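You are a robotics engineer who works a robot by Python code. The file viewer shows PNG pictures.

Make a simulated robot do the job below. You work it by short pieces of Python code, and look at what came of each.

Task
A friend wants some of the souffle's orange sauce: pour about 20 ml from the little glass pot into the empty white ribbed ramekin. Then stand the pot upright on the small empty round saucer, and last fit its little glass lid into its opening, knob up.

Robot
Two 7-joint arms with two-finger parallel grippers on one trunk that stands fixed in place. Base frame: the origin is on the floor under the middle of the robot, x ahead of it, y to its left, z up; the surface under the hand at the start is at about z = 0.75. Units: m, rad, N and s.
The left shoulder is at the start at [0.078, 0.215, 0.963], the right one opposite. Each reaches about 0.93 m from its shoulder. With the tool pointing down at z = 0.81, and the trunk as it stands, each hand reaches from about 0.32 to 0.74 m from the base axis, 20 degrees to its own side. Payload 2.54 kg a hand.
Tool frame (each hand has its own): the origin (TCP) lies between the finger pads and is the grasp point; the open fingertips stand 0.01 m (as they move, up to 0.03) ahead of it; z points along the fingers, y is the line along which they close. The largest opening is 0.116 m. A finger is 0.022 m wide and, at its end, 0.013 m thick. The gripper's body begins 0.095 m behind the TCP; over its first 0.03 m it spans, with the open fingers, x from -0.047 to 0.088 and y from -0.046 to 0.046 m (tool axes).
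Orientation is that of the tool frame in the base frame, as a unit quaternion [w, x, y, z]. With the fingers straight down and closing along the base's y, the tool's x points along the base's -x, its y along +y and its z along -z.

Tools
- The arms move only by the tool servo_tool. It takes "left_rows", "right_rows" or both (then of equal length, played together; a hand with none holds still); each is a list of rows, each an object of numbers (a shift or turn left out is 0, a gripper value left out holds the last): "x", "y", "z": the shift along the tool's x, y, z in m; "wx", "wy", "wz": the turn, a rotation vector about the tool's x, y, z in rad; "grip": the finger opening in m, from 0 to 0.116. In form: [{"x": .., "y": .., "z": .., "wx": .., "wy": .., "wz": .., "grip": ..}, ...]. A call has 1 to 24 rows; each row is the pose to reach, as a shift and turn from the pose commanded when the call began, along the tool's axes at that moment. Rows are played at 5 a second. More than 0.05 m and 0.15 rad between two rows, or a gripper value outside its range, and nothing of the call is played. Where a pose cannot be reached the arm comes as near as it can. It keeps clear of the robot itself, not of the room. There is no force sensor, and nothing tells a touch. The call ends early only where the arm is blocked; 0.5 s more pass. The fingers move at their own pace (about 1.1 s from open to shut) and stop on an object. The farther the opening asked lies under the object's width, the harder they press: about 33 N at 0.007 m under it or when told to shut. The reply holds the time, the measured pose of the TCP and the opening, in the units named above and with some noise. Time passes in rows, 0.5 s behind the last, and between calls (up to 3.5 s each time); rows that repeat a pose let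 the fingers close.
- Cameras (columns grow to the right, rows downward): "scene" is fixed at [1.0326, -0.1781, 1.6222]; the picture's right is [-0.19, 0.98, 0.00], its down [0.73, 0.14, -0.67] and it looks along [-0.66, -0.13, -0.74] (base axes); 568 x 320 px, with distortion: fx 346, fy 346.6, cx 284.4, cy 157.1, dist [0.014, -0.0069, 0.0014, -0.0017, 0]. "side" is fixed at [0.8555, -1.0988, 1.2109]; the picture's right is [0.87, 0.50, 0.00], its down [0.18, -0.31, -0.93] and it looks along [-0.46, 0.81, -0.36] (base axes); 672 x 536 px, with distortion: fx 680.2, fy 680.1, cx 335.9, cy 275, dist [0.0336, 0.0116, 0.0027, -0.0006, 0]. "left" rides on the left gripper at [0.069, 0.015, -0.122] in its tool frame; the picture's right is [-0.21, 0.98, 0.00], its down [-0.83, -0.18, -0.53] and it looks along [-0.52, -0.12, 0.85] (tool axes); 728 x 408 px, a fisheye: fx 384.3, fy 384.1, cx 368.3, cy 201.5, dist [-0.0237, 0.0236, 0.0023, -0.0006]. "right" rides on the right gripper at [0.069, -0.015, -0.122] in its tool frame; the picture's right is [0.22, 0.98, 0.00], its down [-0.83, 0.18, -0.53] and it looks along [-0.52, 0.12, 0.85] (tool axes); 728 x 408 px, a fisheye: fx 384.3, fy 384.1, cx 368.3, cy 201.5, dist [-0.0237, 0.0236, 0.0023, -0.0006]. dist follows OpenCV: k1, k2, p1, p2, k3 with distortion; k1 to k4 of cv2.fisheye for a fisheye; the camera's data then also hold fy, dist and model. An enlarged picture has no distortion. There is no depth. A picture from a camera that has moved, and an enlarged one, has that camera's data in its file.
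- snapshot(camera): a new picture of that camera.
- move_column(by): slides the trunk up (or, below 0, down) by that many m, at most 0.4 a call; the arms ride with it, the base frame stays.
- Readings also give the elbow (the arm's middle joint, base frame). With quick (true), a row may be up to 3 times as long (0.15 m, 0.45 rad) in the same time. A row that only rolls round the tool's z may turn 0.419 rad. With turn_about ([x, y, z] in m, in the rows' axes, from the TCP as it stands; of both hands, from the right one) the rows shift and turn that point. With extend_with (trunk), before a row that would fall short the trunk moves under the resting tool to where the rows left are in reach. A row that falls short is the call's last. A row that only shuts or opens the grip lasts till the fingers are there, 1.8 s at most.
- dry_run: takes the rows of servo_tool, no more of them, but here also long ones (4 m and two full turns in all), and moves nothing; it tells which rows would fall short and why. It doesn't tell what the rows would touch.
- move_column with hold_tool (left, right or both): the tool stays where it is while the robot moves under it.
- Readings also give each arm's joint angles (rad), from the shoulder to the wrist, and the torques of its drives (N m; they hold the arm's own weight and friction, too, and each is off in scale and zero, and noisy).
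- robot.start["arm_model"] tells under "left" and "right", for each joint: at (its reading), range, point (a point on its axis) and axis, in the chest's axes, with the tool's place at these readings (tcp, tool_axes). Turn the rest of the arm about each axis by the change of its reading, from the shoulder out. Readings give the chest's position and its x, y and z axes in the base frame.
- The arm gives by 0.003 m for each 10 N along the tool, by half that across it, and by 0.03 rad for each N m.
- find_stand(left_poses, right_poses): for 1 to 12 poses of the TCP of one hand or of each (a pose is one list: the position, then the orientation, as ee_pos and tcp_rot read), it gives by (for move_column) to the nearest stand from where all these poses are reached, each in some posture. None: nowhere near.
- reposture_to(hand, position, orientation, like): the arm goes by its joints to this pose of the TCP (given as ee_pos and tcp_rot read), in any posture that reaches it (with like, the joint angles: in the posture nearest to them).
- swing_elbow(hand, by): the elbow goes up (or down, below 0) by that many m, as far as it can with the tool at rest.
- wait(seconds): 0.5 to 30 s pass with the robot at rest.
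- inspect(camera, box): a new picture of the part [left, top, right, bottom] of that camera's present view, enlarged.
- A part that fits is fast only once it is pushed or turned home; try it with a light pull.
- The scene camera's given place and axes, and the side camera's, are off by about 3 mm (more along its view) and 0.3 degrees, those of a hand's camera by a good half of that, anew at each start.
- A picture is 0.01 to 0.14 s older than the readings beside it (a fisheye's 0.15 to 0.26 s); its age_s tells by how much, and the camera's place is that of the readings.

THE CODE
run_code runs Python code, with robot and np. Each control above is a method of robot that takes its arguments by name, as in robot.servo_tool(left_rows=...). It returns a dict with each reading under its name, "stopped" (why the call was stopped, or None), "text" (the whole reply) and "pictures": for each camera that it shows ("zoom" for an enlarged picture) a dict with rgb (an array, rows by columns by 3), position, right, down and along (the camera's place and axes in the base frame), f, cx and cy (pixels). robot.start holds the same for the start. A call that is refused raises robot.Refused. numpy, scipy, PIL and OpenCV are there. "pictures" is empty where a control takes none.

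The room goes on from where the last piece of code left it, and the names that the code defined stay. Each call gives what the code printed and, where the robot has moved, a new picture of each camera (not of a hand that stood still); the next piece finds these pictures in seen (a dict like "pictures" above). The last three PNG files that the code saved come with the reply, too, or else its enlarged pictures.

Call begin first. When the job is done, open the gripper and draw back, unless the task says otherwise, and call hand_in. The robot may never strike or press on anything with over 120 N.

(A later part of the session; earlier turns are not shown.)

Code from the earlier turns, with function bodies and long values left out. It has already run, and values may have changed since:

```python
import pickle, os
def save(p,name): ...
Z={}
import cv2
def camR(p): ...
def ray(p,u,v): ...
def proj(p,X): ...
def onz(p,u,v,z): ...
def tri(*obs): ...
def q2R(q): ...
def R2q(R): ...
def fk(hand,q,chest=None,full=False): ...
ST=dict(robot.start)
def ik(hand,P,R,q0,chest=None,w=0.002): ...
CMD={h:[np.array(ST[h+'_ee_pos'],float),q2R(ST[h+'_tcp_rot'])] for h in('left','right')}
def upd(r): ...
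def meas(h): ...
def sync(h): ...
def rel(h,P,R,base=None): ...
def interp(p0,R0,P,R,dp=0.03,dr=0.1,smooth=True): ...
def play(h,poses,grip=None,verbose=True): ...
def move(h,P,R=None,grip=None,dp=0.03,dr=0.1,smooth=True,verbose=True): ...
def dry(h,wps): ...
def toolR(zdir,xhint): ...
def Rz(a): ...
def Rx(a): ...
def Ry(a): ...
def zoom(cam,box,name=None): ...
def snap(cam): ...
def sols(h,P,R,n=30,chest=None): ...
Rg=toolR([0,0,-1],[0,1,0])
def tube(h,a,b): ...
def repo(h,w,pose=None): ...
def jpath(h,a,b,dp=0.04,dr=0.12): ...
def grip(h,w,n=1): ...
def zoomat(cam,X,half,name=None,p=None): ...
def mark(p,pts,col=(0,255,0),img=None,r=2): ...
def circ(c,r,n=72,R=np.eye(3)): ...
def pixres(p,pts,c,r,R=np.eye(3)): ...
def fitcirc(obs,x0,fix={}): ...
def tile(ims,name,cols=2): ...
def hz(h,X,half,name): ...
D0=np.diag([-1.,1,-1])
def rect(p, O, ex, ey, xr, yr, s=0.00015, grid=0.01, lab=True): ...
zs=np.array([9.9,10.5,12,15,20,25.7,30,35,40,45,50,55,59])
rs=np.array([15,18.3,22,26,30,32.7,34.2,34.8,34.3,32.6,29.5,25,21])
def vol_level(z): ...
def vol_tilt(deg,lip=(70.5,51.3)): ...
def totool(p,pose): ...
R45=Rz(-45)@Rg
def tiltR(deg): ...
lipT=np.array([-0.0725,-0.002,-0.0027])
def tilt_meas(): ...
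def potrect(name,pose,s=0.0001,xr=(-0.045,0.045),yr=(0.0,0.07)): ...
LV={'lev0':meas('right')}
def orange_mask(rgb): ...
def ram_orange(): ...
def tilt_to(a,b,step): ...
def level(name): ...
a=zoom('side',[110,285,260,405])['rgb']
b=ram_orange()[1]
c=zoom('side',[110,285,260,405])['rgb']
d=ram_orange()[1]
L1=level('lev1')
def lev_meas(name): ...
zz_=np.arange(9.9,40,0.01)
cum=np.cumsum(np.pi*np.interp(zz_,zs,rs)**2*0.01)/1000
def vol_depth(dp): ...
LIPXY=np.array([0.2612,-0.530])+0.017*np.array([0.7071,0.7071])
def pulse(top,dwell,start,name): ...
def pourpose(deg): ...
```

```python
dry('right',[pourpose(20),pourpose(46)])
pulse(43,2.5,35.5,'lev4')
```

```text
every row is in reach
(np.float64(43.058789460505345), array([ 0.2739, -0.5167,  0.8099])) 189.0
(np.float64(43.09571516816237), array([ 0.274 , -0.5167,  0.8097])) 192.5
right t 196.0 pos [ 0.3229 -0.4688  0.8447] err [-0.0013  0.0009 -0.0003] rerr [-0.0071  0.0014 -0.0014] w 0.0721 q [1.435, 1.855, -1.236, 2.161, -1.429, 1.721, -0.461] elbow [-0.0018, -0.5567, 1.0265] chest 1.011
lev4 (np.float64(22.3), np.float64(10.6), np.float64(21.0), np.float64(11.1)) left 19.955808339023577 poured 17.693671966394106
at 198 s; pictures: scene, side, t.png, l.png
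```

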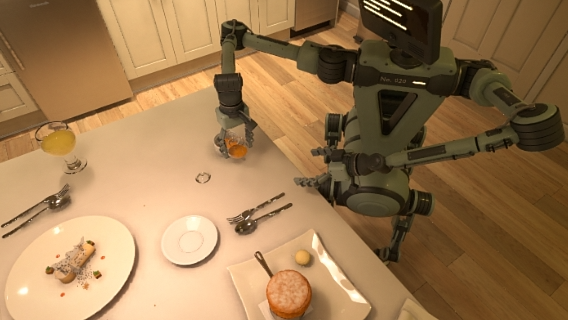

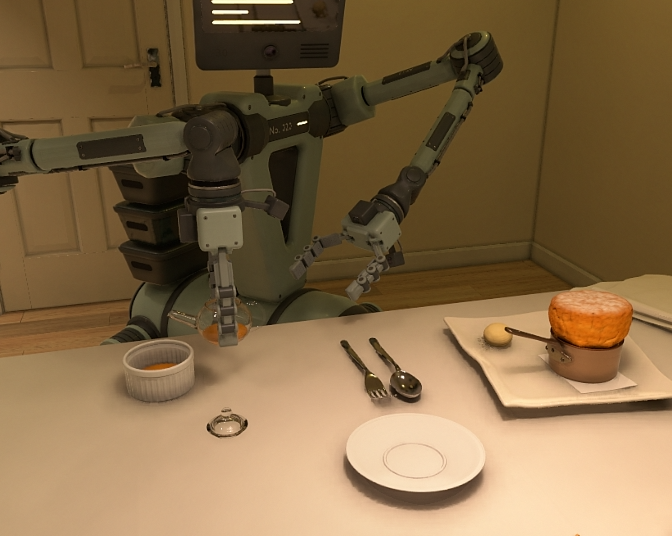

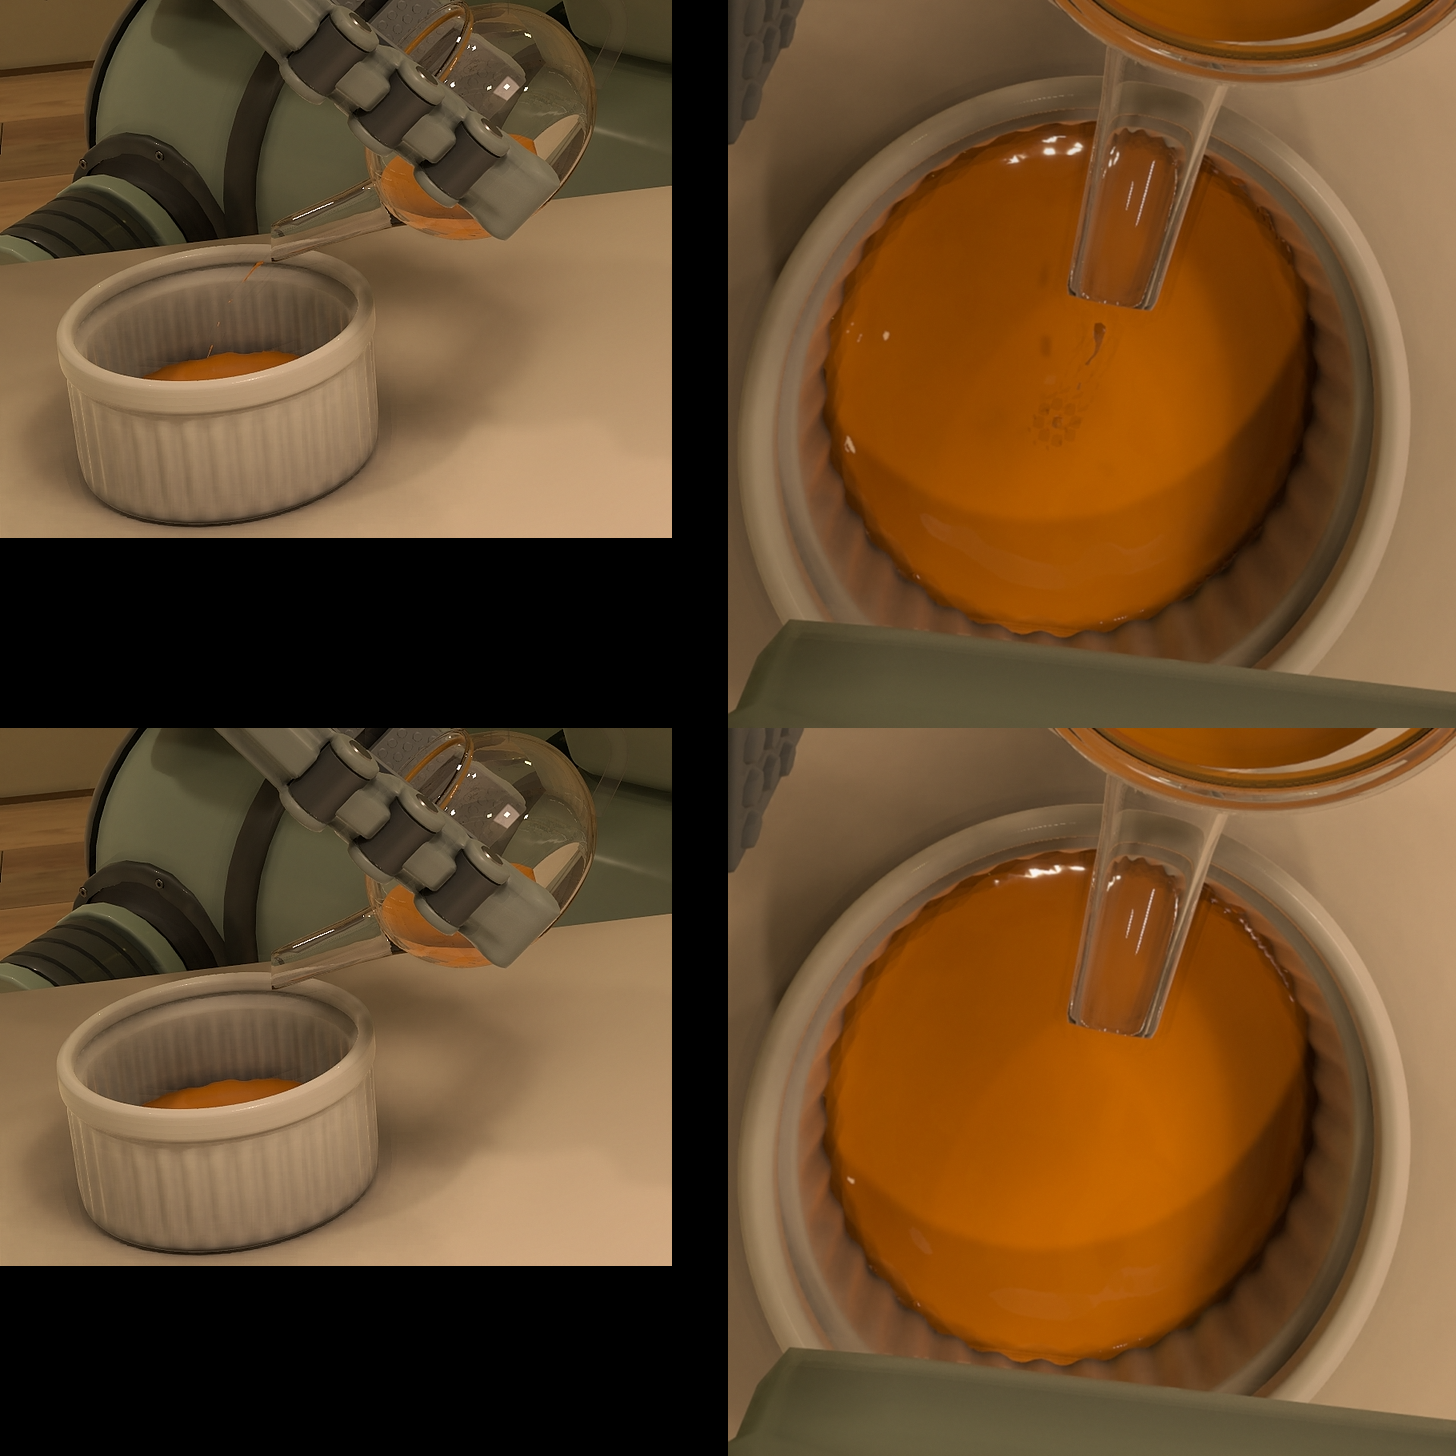

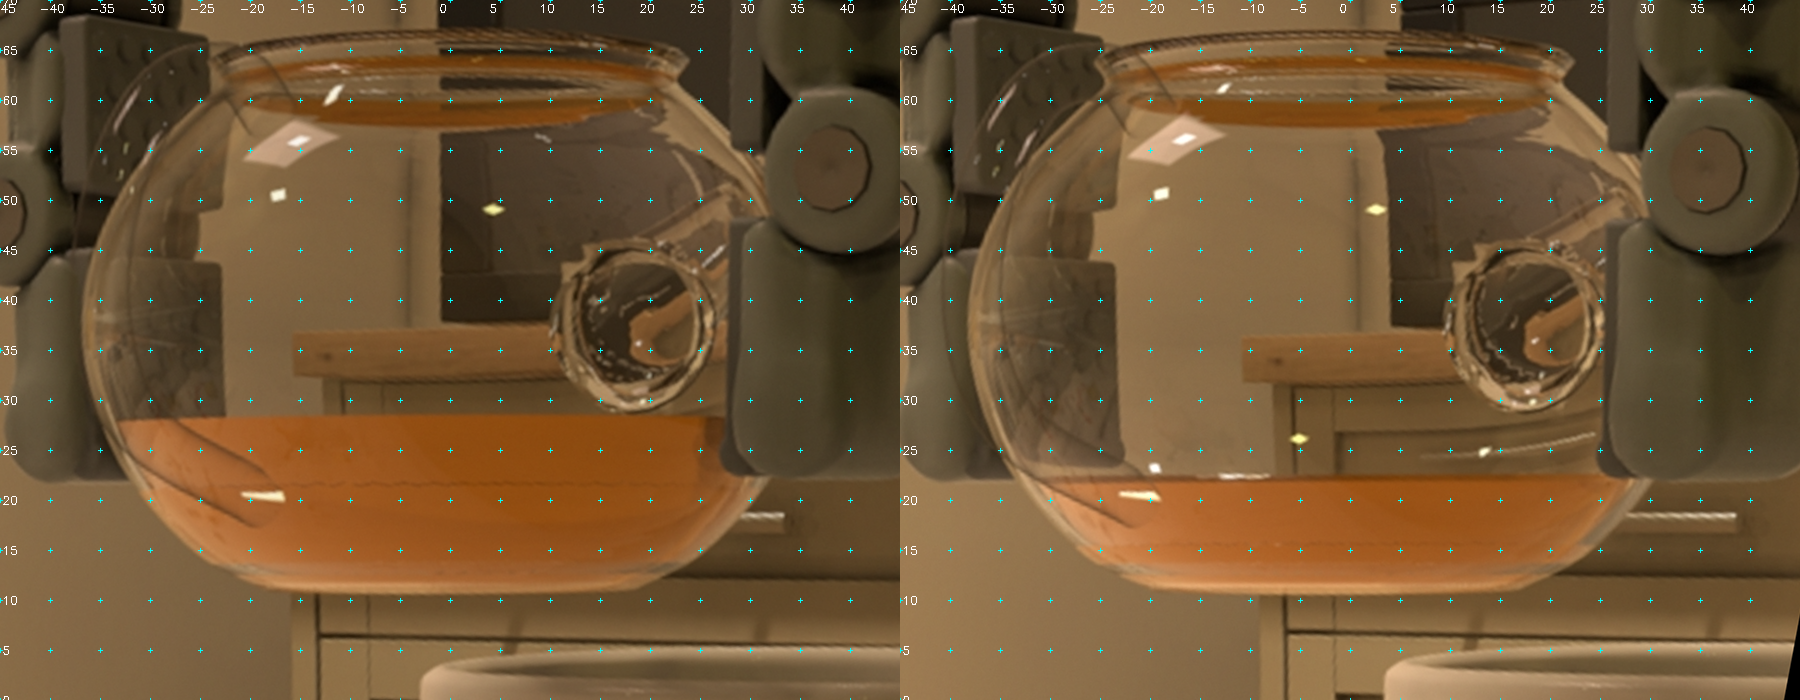

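```python
zoom('side',[115,325,205,397],'ramS1'); os.remove('ramS1.png')
def ramrect(name):
    p=Z[name]; c=np.array([0.2587,-0.5261,0.75]); v=c-p['position']; v[2]=0; v/=np.linalg.norm(v); ex=np.array([v[1],-v[0],0])
    return rect(p,c+0.0385*v,ex,[0,0,1],(-0.03,0.03),(0.0,0.025),s=0.00005,grid=0.005)
tile([ramrect('ramS0'),ramrect('ramS1')],'t.png',1)
```

```text
at 198 s; pictures: t.png
```

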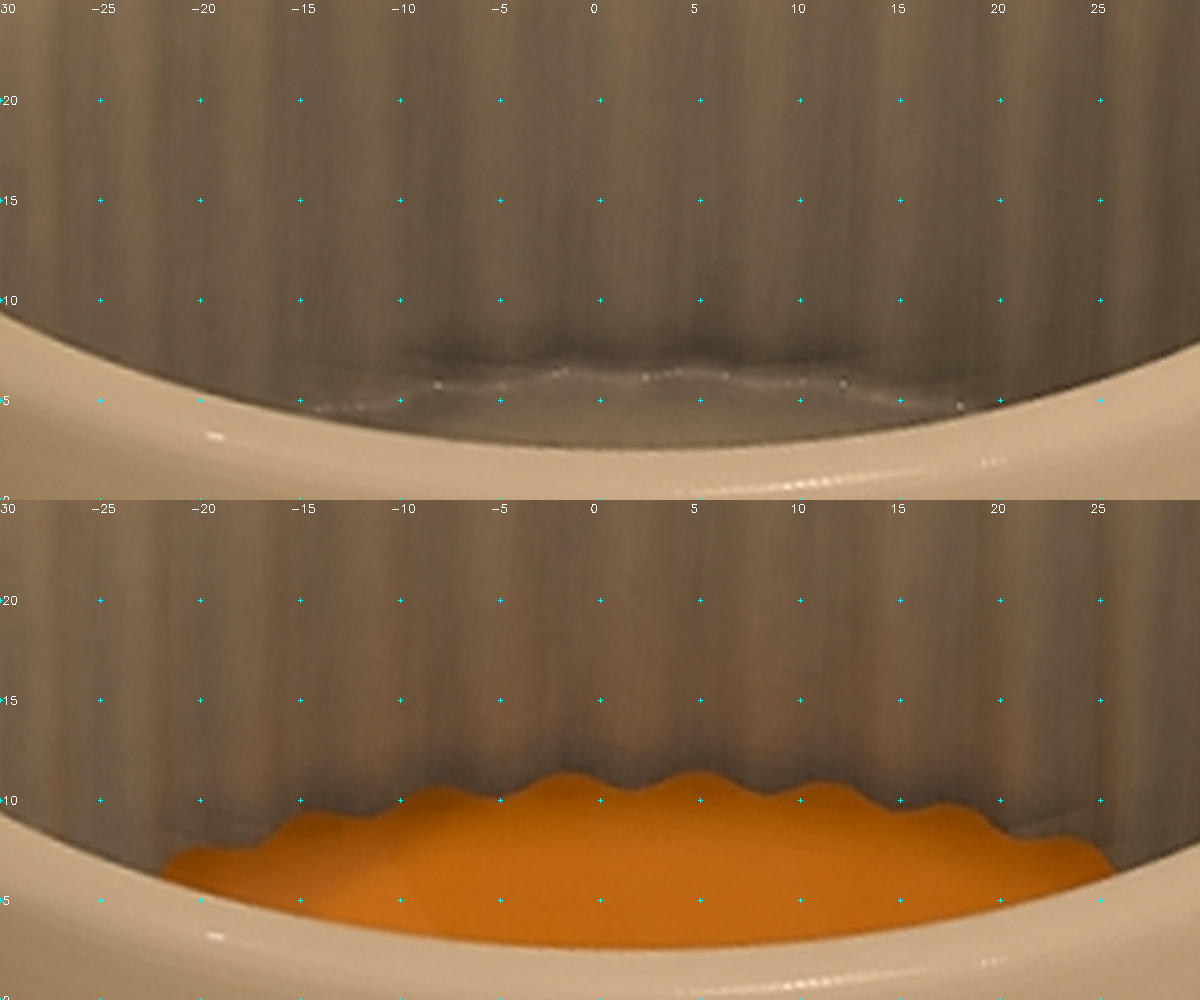

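```python
pulse(46,2.5,41,'lev5')
zoom('side',[115,325,205,397],'ramS2'); os.remove('ramS2.png')
tile([ramrect('ramS0'),ramrect('ramS2')],'r.png',1); os.remove('t.png')
```

```text
(np.float64(45.69984064515465), array([ 0.2744, -0.5179,  0.8101])) 204.4
(np.float64(45.69984064515465), array([ 0.2744, -0.5179,  0.81  ])) 207.7
right t 211.6 pos [ 0.3237 -0.4712  0.8452] err [-0.0005 -0.0015  0.0002] rerr [ 0.0026 -0.0011 -0.0014] w 0.0721 q [1.37, 1.862, -1.169, 2.154, -1.405, 1.71, -0.468] elbow [-0.002, -0.5544, 1.0293] chest 1.0048
lev5 (np.float64(21.3), np.float64(10.45), np.float64(20.7), np.float64(10.32)) left 17.807008193981634 poured 19.84247211143605
at 213 s; pictures: scene, side, l.png, r.png
```

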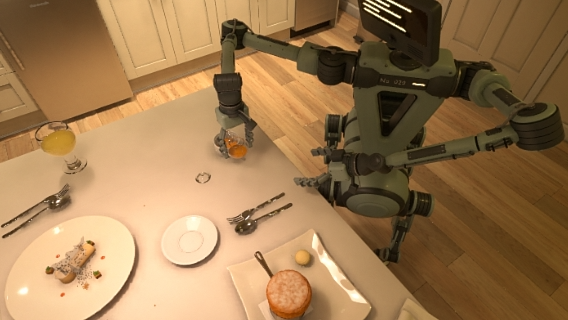

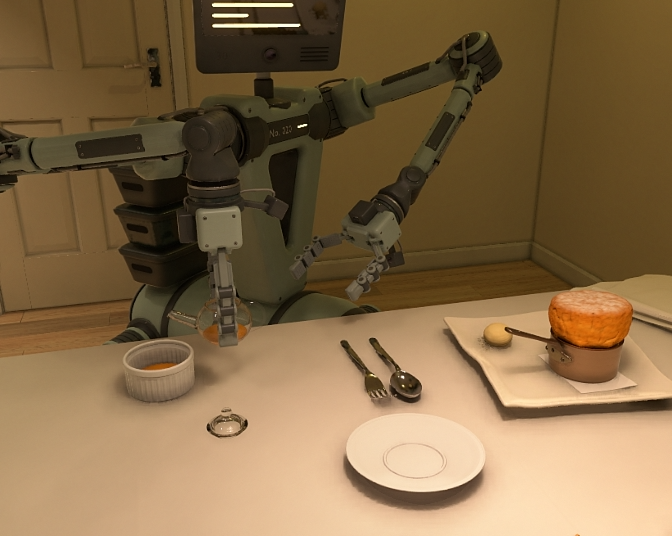

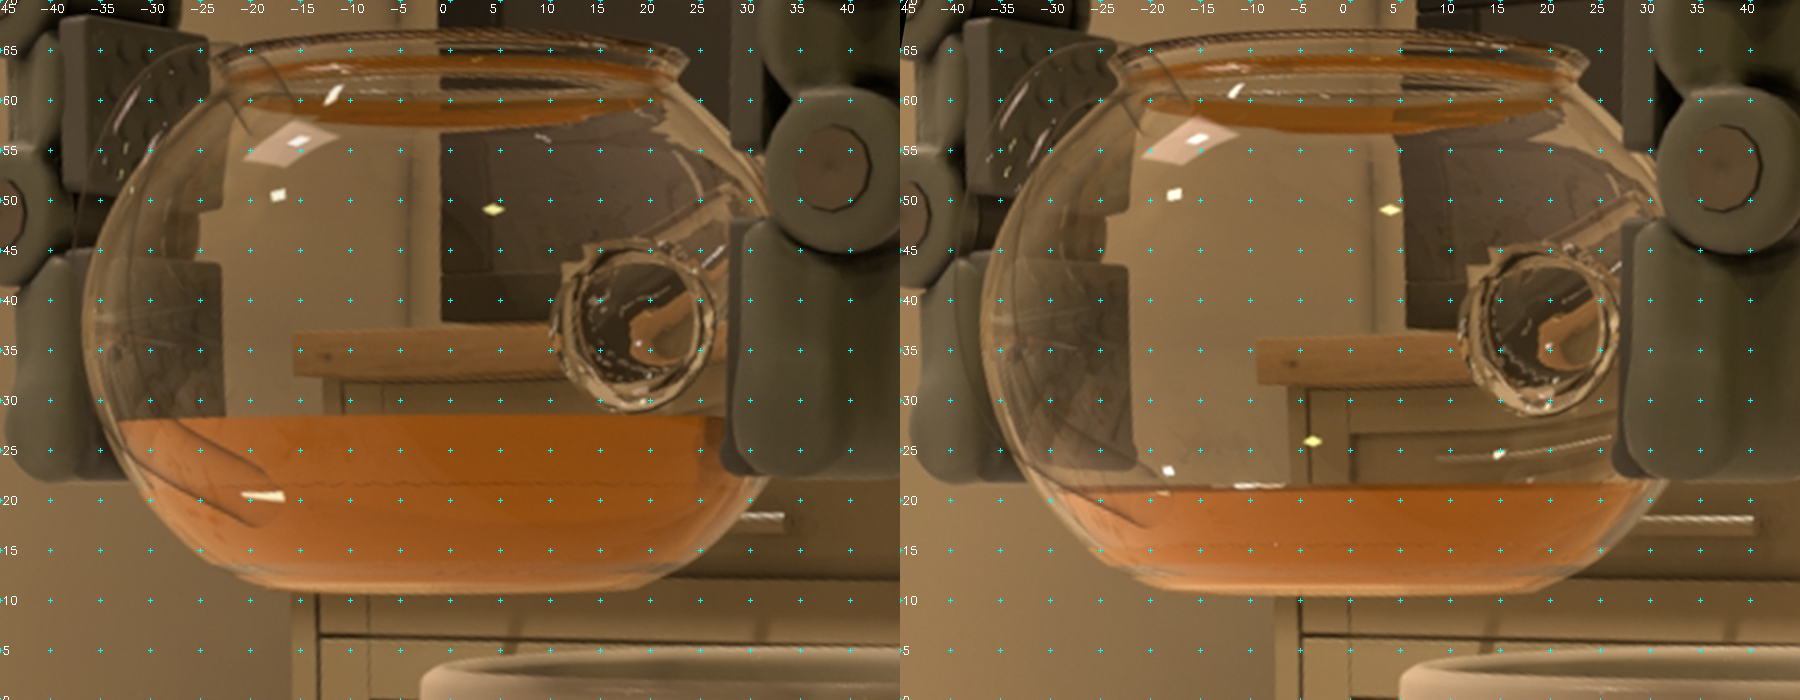

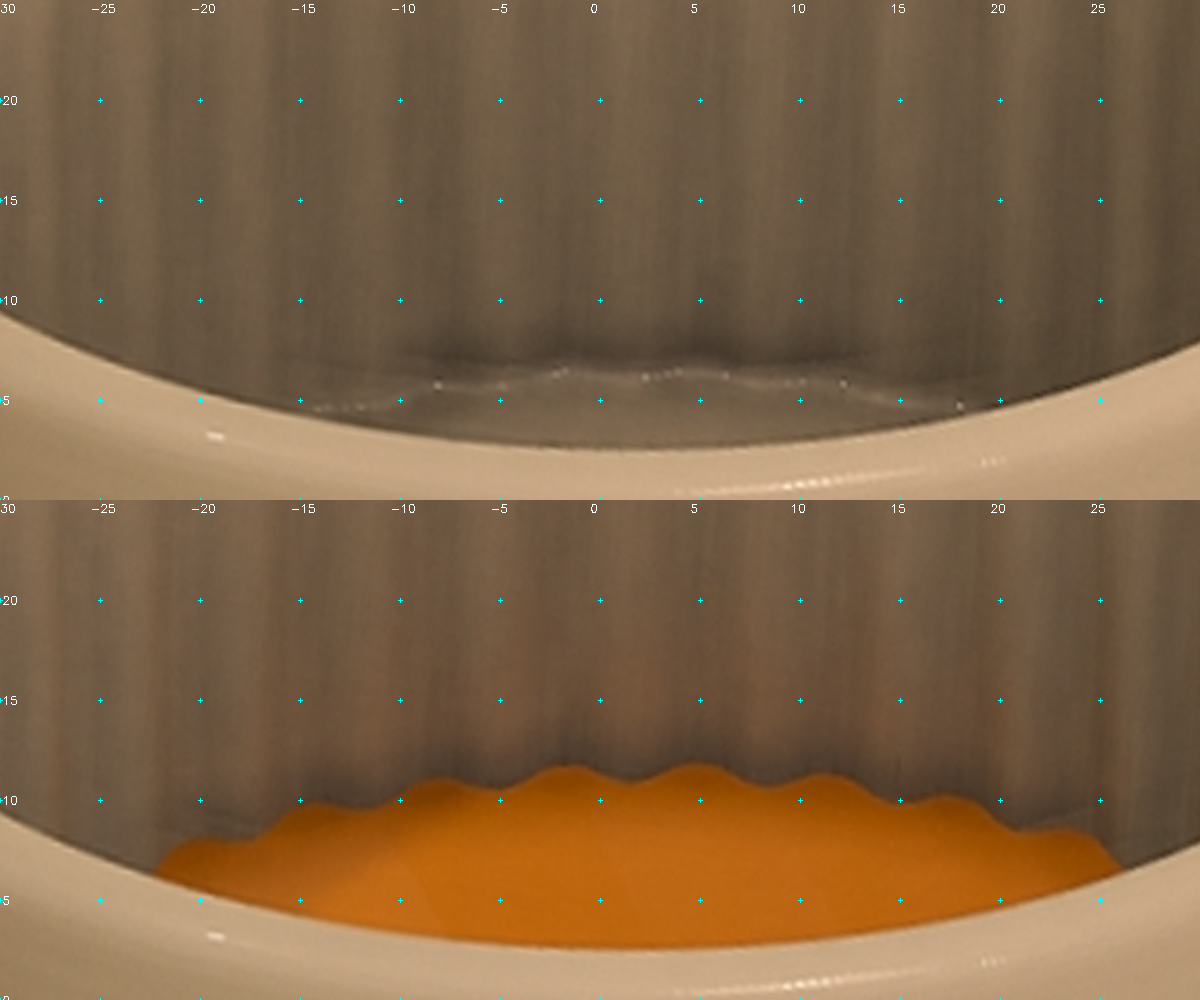

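```python
move('right',CMD['right'][0]+[0.01,0.0,0.02],R45,dp=0.012,verbose=False)
SC=np.array([0.6222,-0.5238])
move('right',[SC[0],SC[1],0.85],Rg,dp=0.02)
move('left',[0.40,-0.25,0.835],Rz(-85)@Ry(-60)@D0,verbose=False)
move('left',[0.45,-0.26,0.820],Rz(-60)@Ry(-60)@D0)
move('right',[SC[0],SC[1],0.812],Rg,dp=0.01)
hz('right',CMD['right'][0]+[0,0,-0.02],190,'plR'); 
hz('left',[SC[0],SC[1],0.79],70,'plL');
zoom('side',[335,365,495,500],'plS');
```

```text
right t 218.8 pos [ 0.6217 -0.5233  0.851 ] err [-0.0005  0.0005  0.001 ] rerr [-0.0042 -0.0014  0.    ] w 0.0721 q [1.485, 0.958, -1.129, 0.969, -1.833, 1.843, -1.607] elbow [0.2936, -0.489, 0.9969] chest 1.0083
left t 222.2 pos [ 0.4494 -0.2608  0.8194] err [-0.0006 -0.0008 -0.0006] rerr [ 0.0019 -0.0022 -0.0015] w 0.1159 q [1.497, 0.14, -1.719, 1.991, -2.674, 0.869, -1.897] elbow [0.4245, 0.2448, 0.9779] chest 1.0083
right t 223.7 pos [ 0.6221 -0.5242  0.8125] err [-0.0001 -0.0004  0.0005] rerr [-0.0042 -0.0042  0.    ] w 0.0721 q [1.412, 0.974, -1.133, 0.991, -1.82, 1.773, -1.597] elbow [0.2847, -0.4931, 0.9868] chest 1.0083
at 225 s; pictures: scene, right, left, side, plR.png, plL.png, plS.png
```

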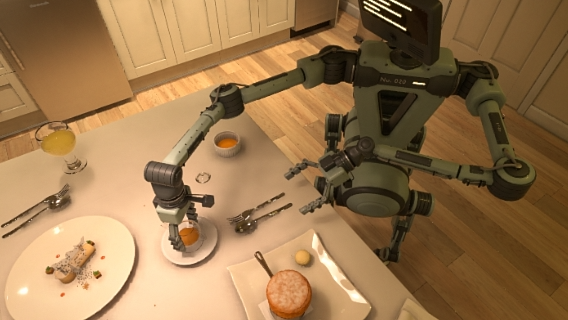

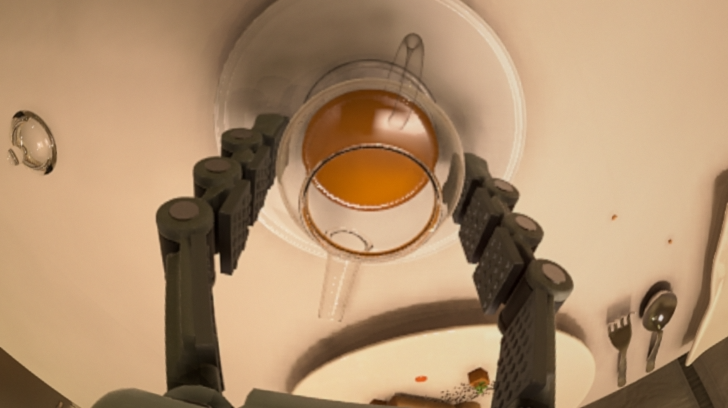

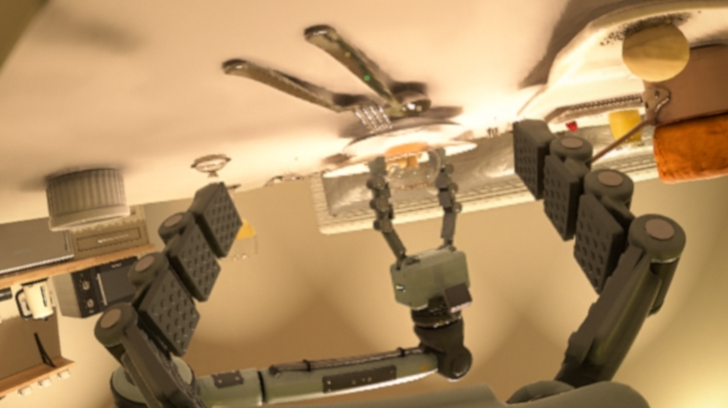

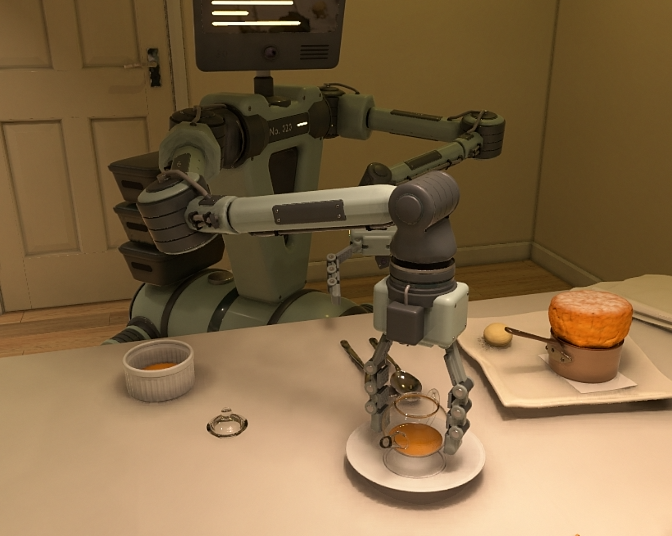

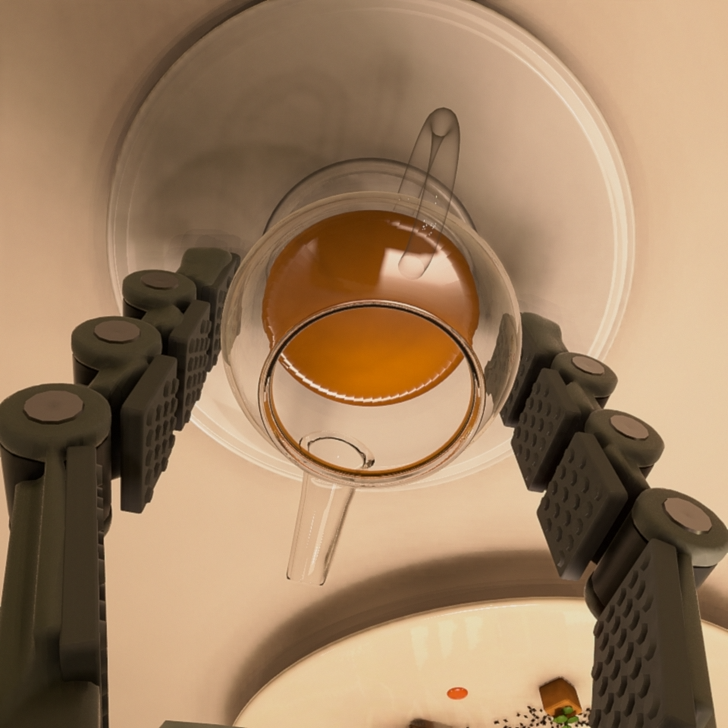

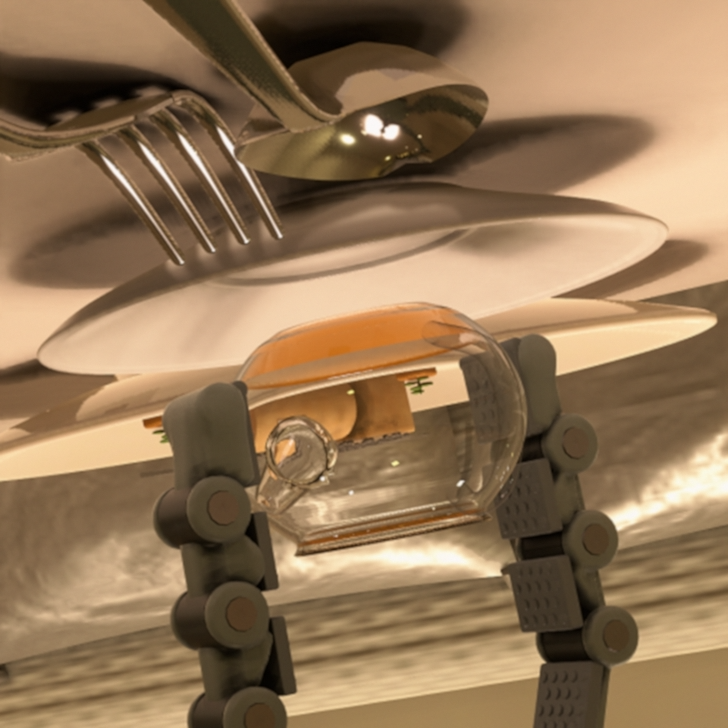

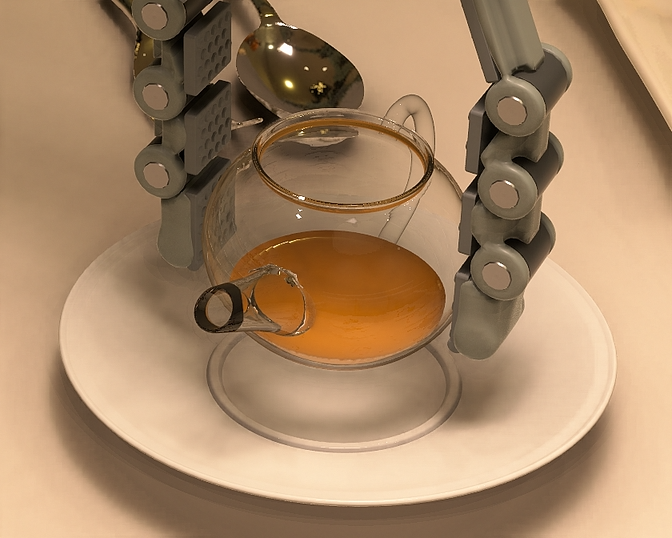

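```python
def siderect(name,c,xr=(-0.08,0.08),yr=(0.0,0.07),s=0.00012,grid=0.005):
    p=Z[name]; c=np.array([c[0],c[1],0.75]); v=c-p['position']; v[2]=0; v/=np.linalg.norm(v); ex=np.array([v[1],-v[0],0])
    return rect(p,c,ex,[0,0,1],xr,yr,s=s,grid=grid)
move('right',[SC[0],SC[1],0.801],Rg,dp=0.004); print(ST['right_joint torques'])
hz('left',[SC[0],SC[1],0.78],75,'plL2'); os.remove('plL2.png')
tile([siderect('plL',SC),siderect('plL2',SC)],'t.png',1)
```

```text
right t 226.0 pos [ 0.6225 -0.5242  0.8015] err [ 0.0003 -0.0004  0.0005] rerr [-0.0028 -0.0028 -0.0028] w 0.0721 q [1.393, 0.976, -1.134, 0.993, -1.819, 1.752, -1.595] elbow [0.2871, -0.4984, 0.9788] chest 1.0083
[15.98, 2.72, 6.11, 1.95, -0.33, -0.39, 0.1]
at 226 s; pictures: scene, right, side, t.png
```

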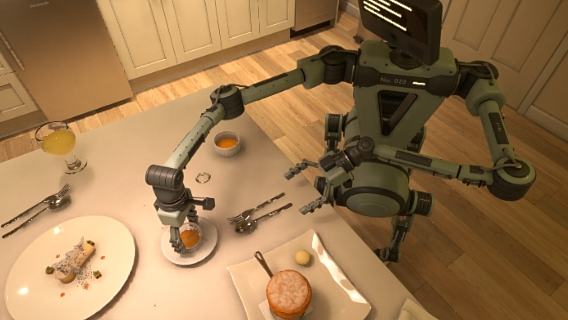

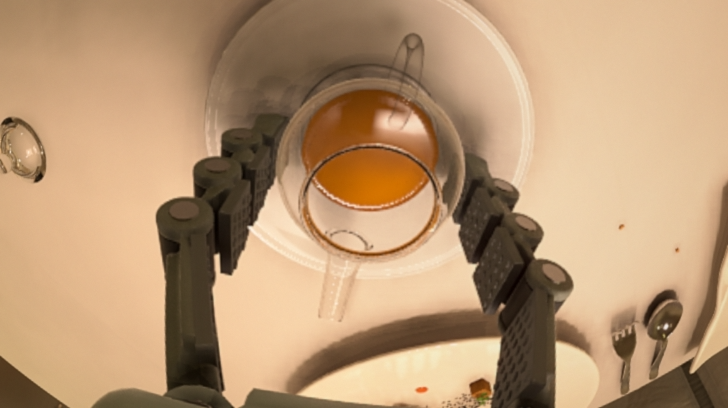

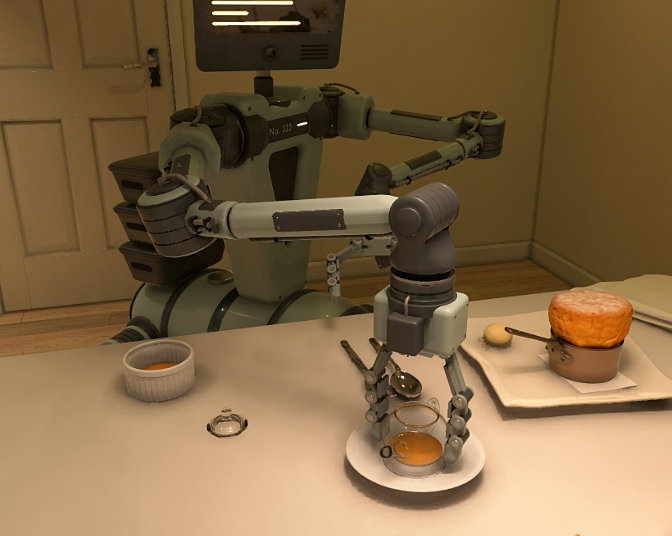

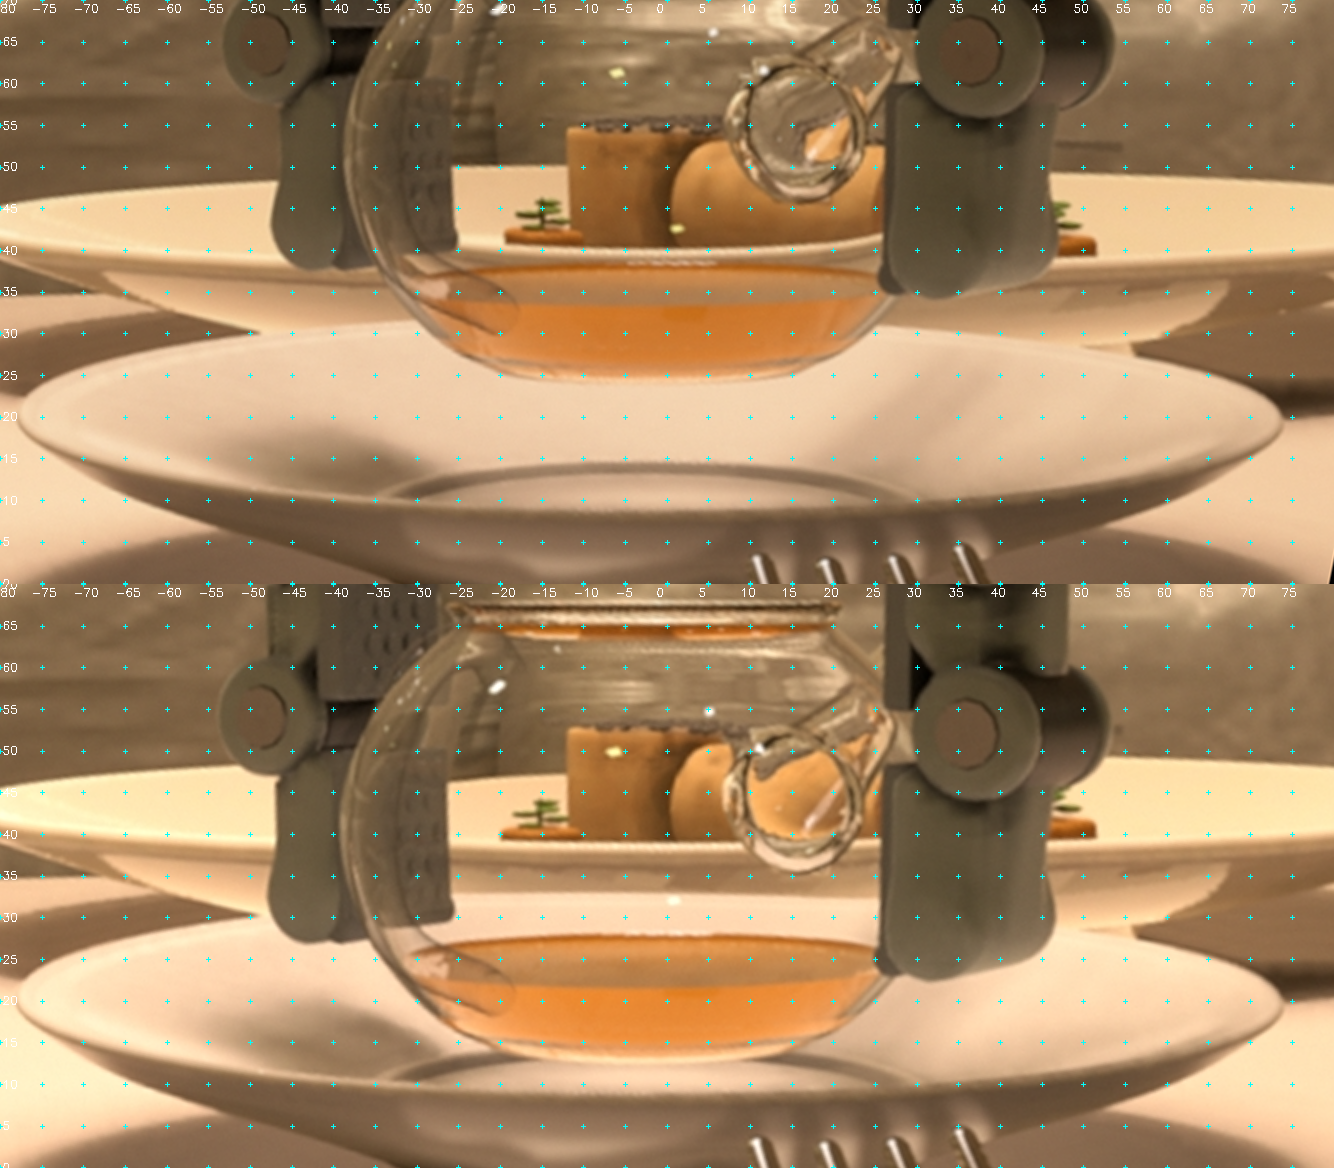

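```python
ims=[]
for zc in (0.7975,0.7962,0.795,0.794):
    move('right',[SC[0],SC[1],zc],Rg,dp=0.002,verbose=False)
    T=[]
    for i in range(3):
        upd(robot.wait(seconds=0.5)); T.append(ST['right_joint torques'])
    T=np.mean(T,0); print(zc,meas('right')[0],T)
    zoomat('left',[SC[0],SC[1],0.785],55,'tmp'); ims.append(siderect('tmp',SC,xr=(-0.04,0.0),yr=(0,0.072),s=0.0001))
    if zc==0.7975: T0=T
    elif T[0]<T0[0]-2.0: print('touch'); break
os.remove('tmp.png'); tile(ims,'t.png',4)
```

```text
0.7975 [ 0.624  -0.5236  0.7975] [16.4833  3.07    6.0633  2.0967 -0.2967 -0.2967  0.0867]
0.7962 [ 0.6212 -0.5243  0.7965] [16.5333  2.6167  5.89    2.12   -0.3133 -0.2967  0.0833]
0.795 [ 0.6219 -0.5229  0.7959] [16.2033  2.7867  6.03    1.91   -0.3367 -0.3233  0.0667]
0.794 [ 0.6218 -0.5228  0.7957] [14.9233  3.0667  5.4367  1.91   -0.28   -0.2167  0.0633]
at 235 s; pictures: scene, right, side, t.png
```

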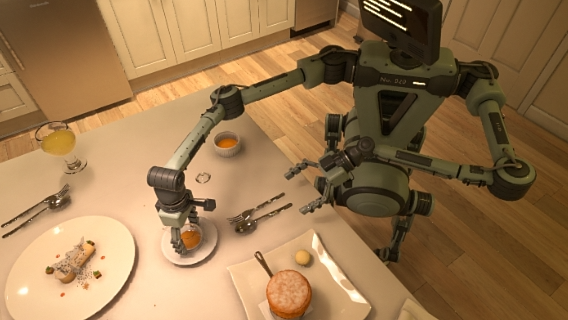

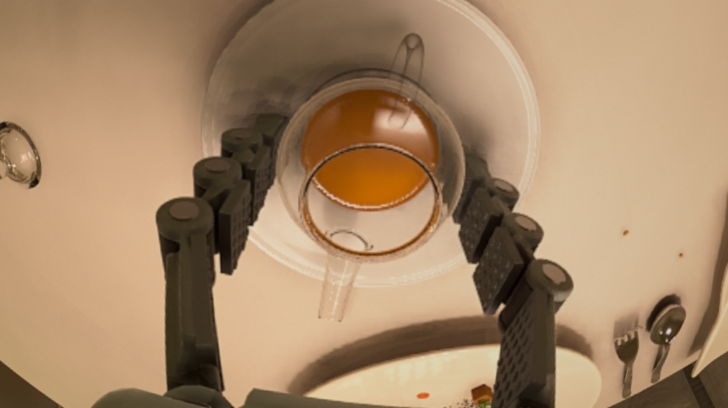

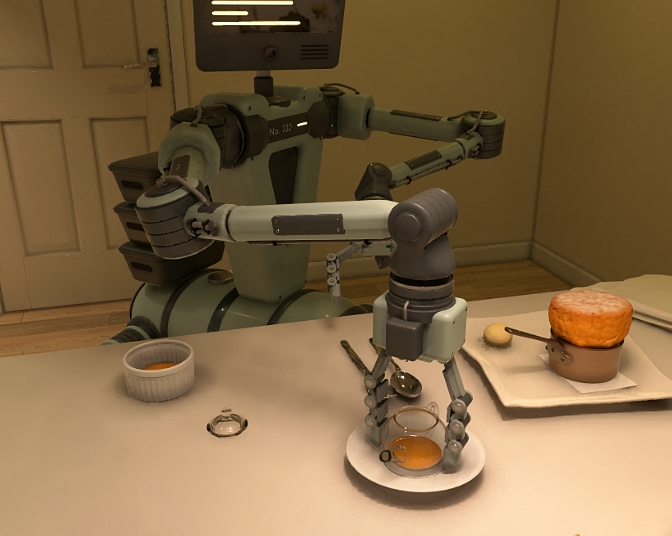

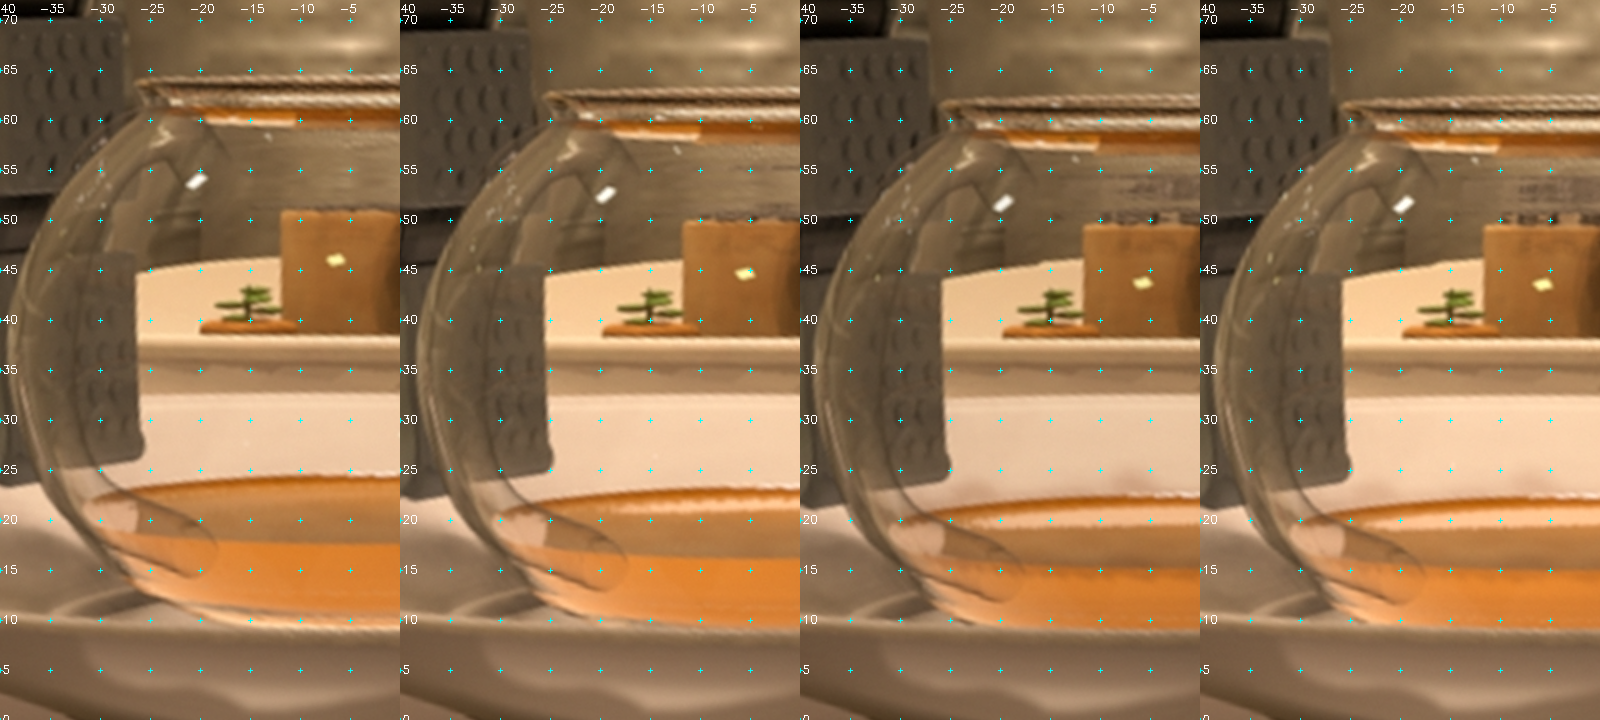

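```python
move('right',[SC[0],SC[1],0.7952],Rg,dp=0.002,verbose=False)
grip('right',0.076); grip('right',0.092)
move('right',[SC[0],SC[1],0.85],Rg,dp=0.012)
hz('right',[SC[0],SC[1],0.80],95,'potS1')
hz('left',[SC[0],SC[1],0.785],60,'potS1L'); os.remove('potS1L.png')
tile([siderect('potS1L',SC,xr=(-0.05,0.05),s=0.0001)],'t.png',1)
zoom('side',[355,385,475,485],'potS1S');
```

```text
right grip 0.0758 [0.6222, -0.5236, 0.7945] None
right grip 0.0918 [0.6223, -0.5236, 0.7945] None
right t 239.0 pos [ 0.6227 -0.5241  0.85  ] err [ 0.0005 -0.0003  0.    ] rerr [ 0.0042 -0.0014  0.    ] w 0.0918 q [1.487, 0.955, -1.127, 0.958, -1.829, 1.843, -1.611] elbow [0.2974, -0.4877, 0.9983] chest 1.0084
at 240 s; pictures: scene, right, side, potS1.png, t.png, potS1S.png
```

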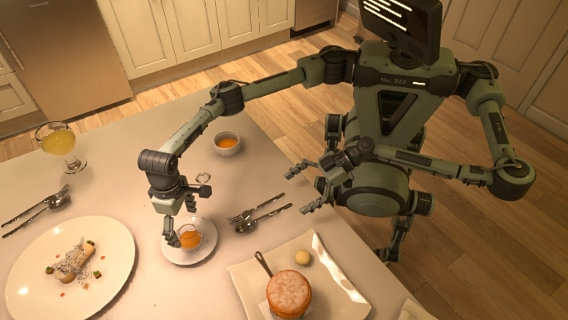

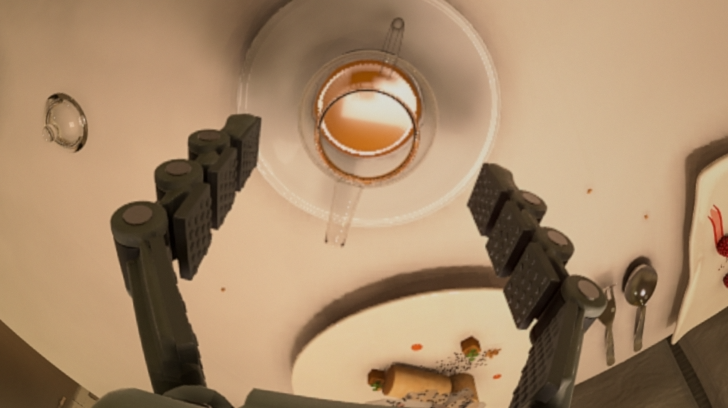

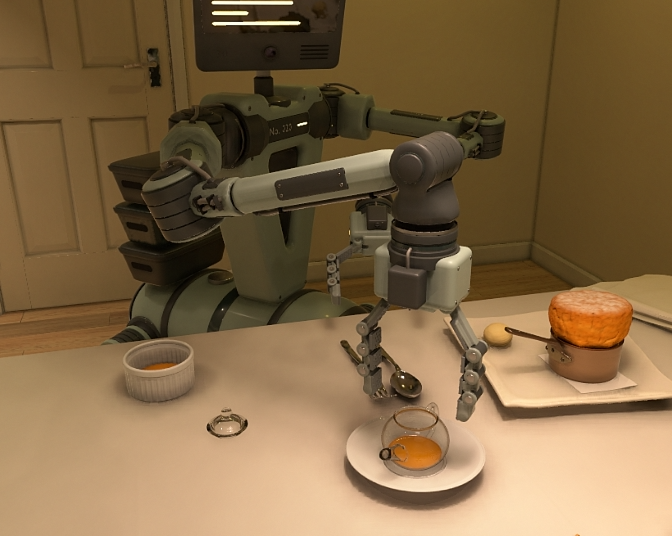

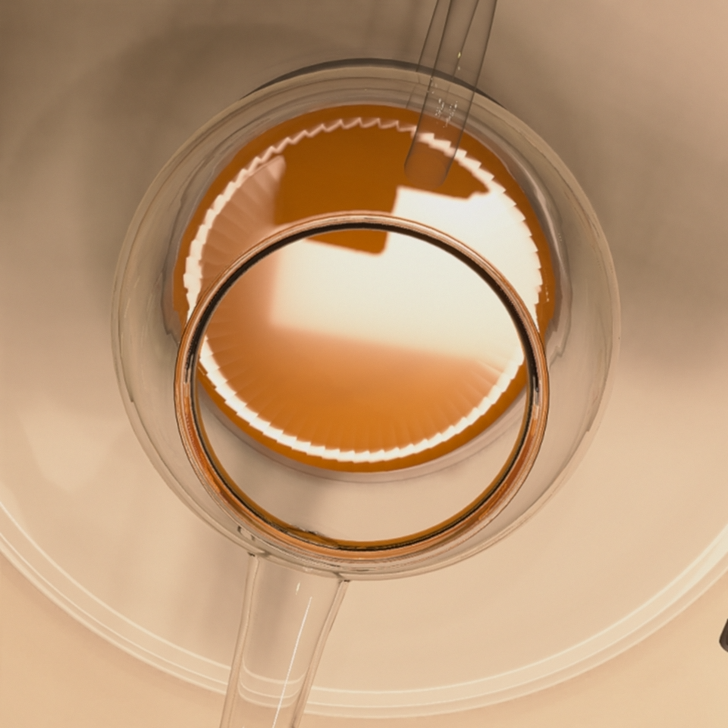

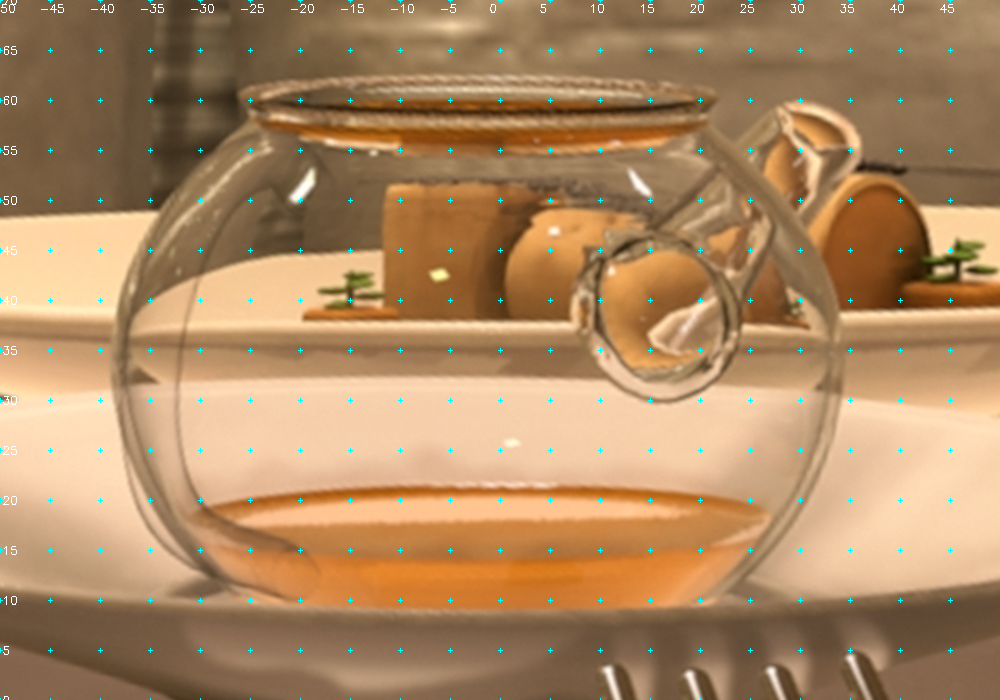

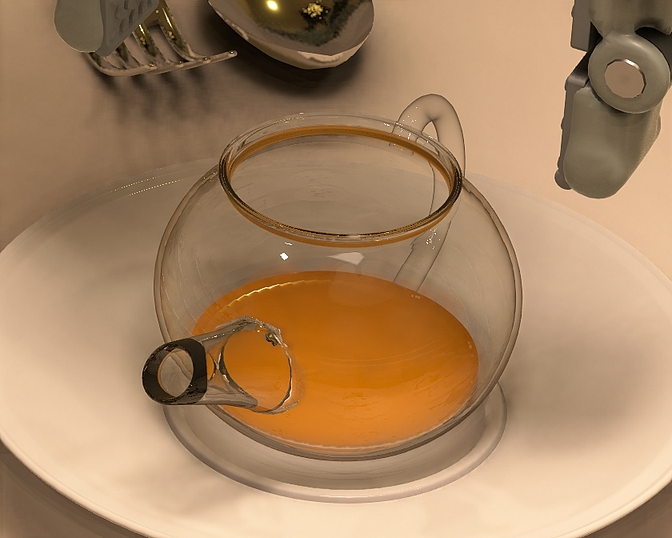

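```python
pS1=Z['potS1']
OP=fitcirc([(pS1,[(175,398),(549,392),(362,211),(365,564)])],[0.622,-0.524,0.8085,0.024],fix={2:0.8087})
OPi=fitcirc([(pS1,[(198,390),(527,388),(362,232),(365,541)])],[0.622,-0.524,0.8085,0.021],fix={2:0.8075})
move('right',[SC[0],SC[1],0.875],Rg,dp=0.02,verbose=False)
move('right',[0.4016,-0.5684,0.85],Rg,dp=0.03)
grip('right',0.036)
move('right',[0.4016,-0.5684,0.82],Rg,dp=0.012)
hz('left',[0.4016,-0.5684,0.775],35,'lidL')
tile([siderect('lidL',(0.4016,-0.5684),xr=(-0.04,0.04),yr=(-0.01,0.06),s=0.0001)],'t.png',1); os.remove('lidL.png')
hz('right',[0.4016,-0.5684,0.77],85,'lidR');
zoom('side',[187,375,267,445],'lidS');
```

```text
fit [ 0.6214 -0.5218  0.8087  0.0242] rms mm 0.053
fit [ 0.6215 -0.5217  0.8075  0.0213] rms mm 0.007
right t 243.7 pos [ 0.4017 -0.5691  0.8505] err [ 0.0001 -0.0007  0.0005] rerr [ 0.0042 -0.0014 -0.0028] w 0.0918 q [1.279, 1.662, -1.073, 1.698, -1.515, 1.77, -1.518] elbow [0.0681, -0.5645, 1.016] chest 1.0029
right grip 0.0358 [0.4014, -0.5693, 0.8505] None
right t 245.7 pos [ 0.4012 -0.5688  0.8194] err [-0.0004 -0.0004 -0.0006] rerr [ 0.0028 -0.     -0.0028] w 0.0358 q [1.232, 1.677, -1.122, 1.714, -1.515, 1.676, -1.522] elbow [0.0629, -0.5639, 1.0183] chest 1.0029
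at 247 s; pictures: scene, right, side, t.png, lidR.png, lidS.png
```

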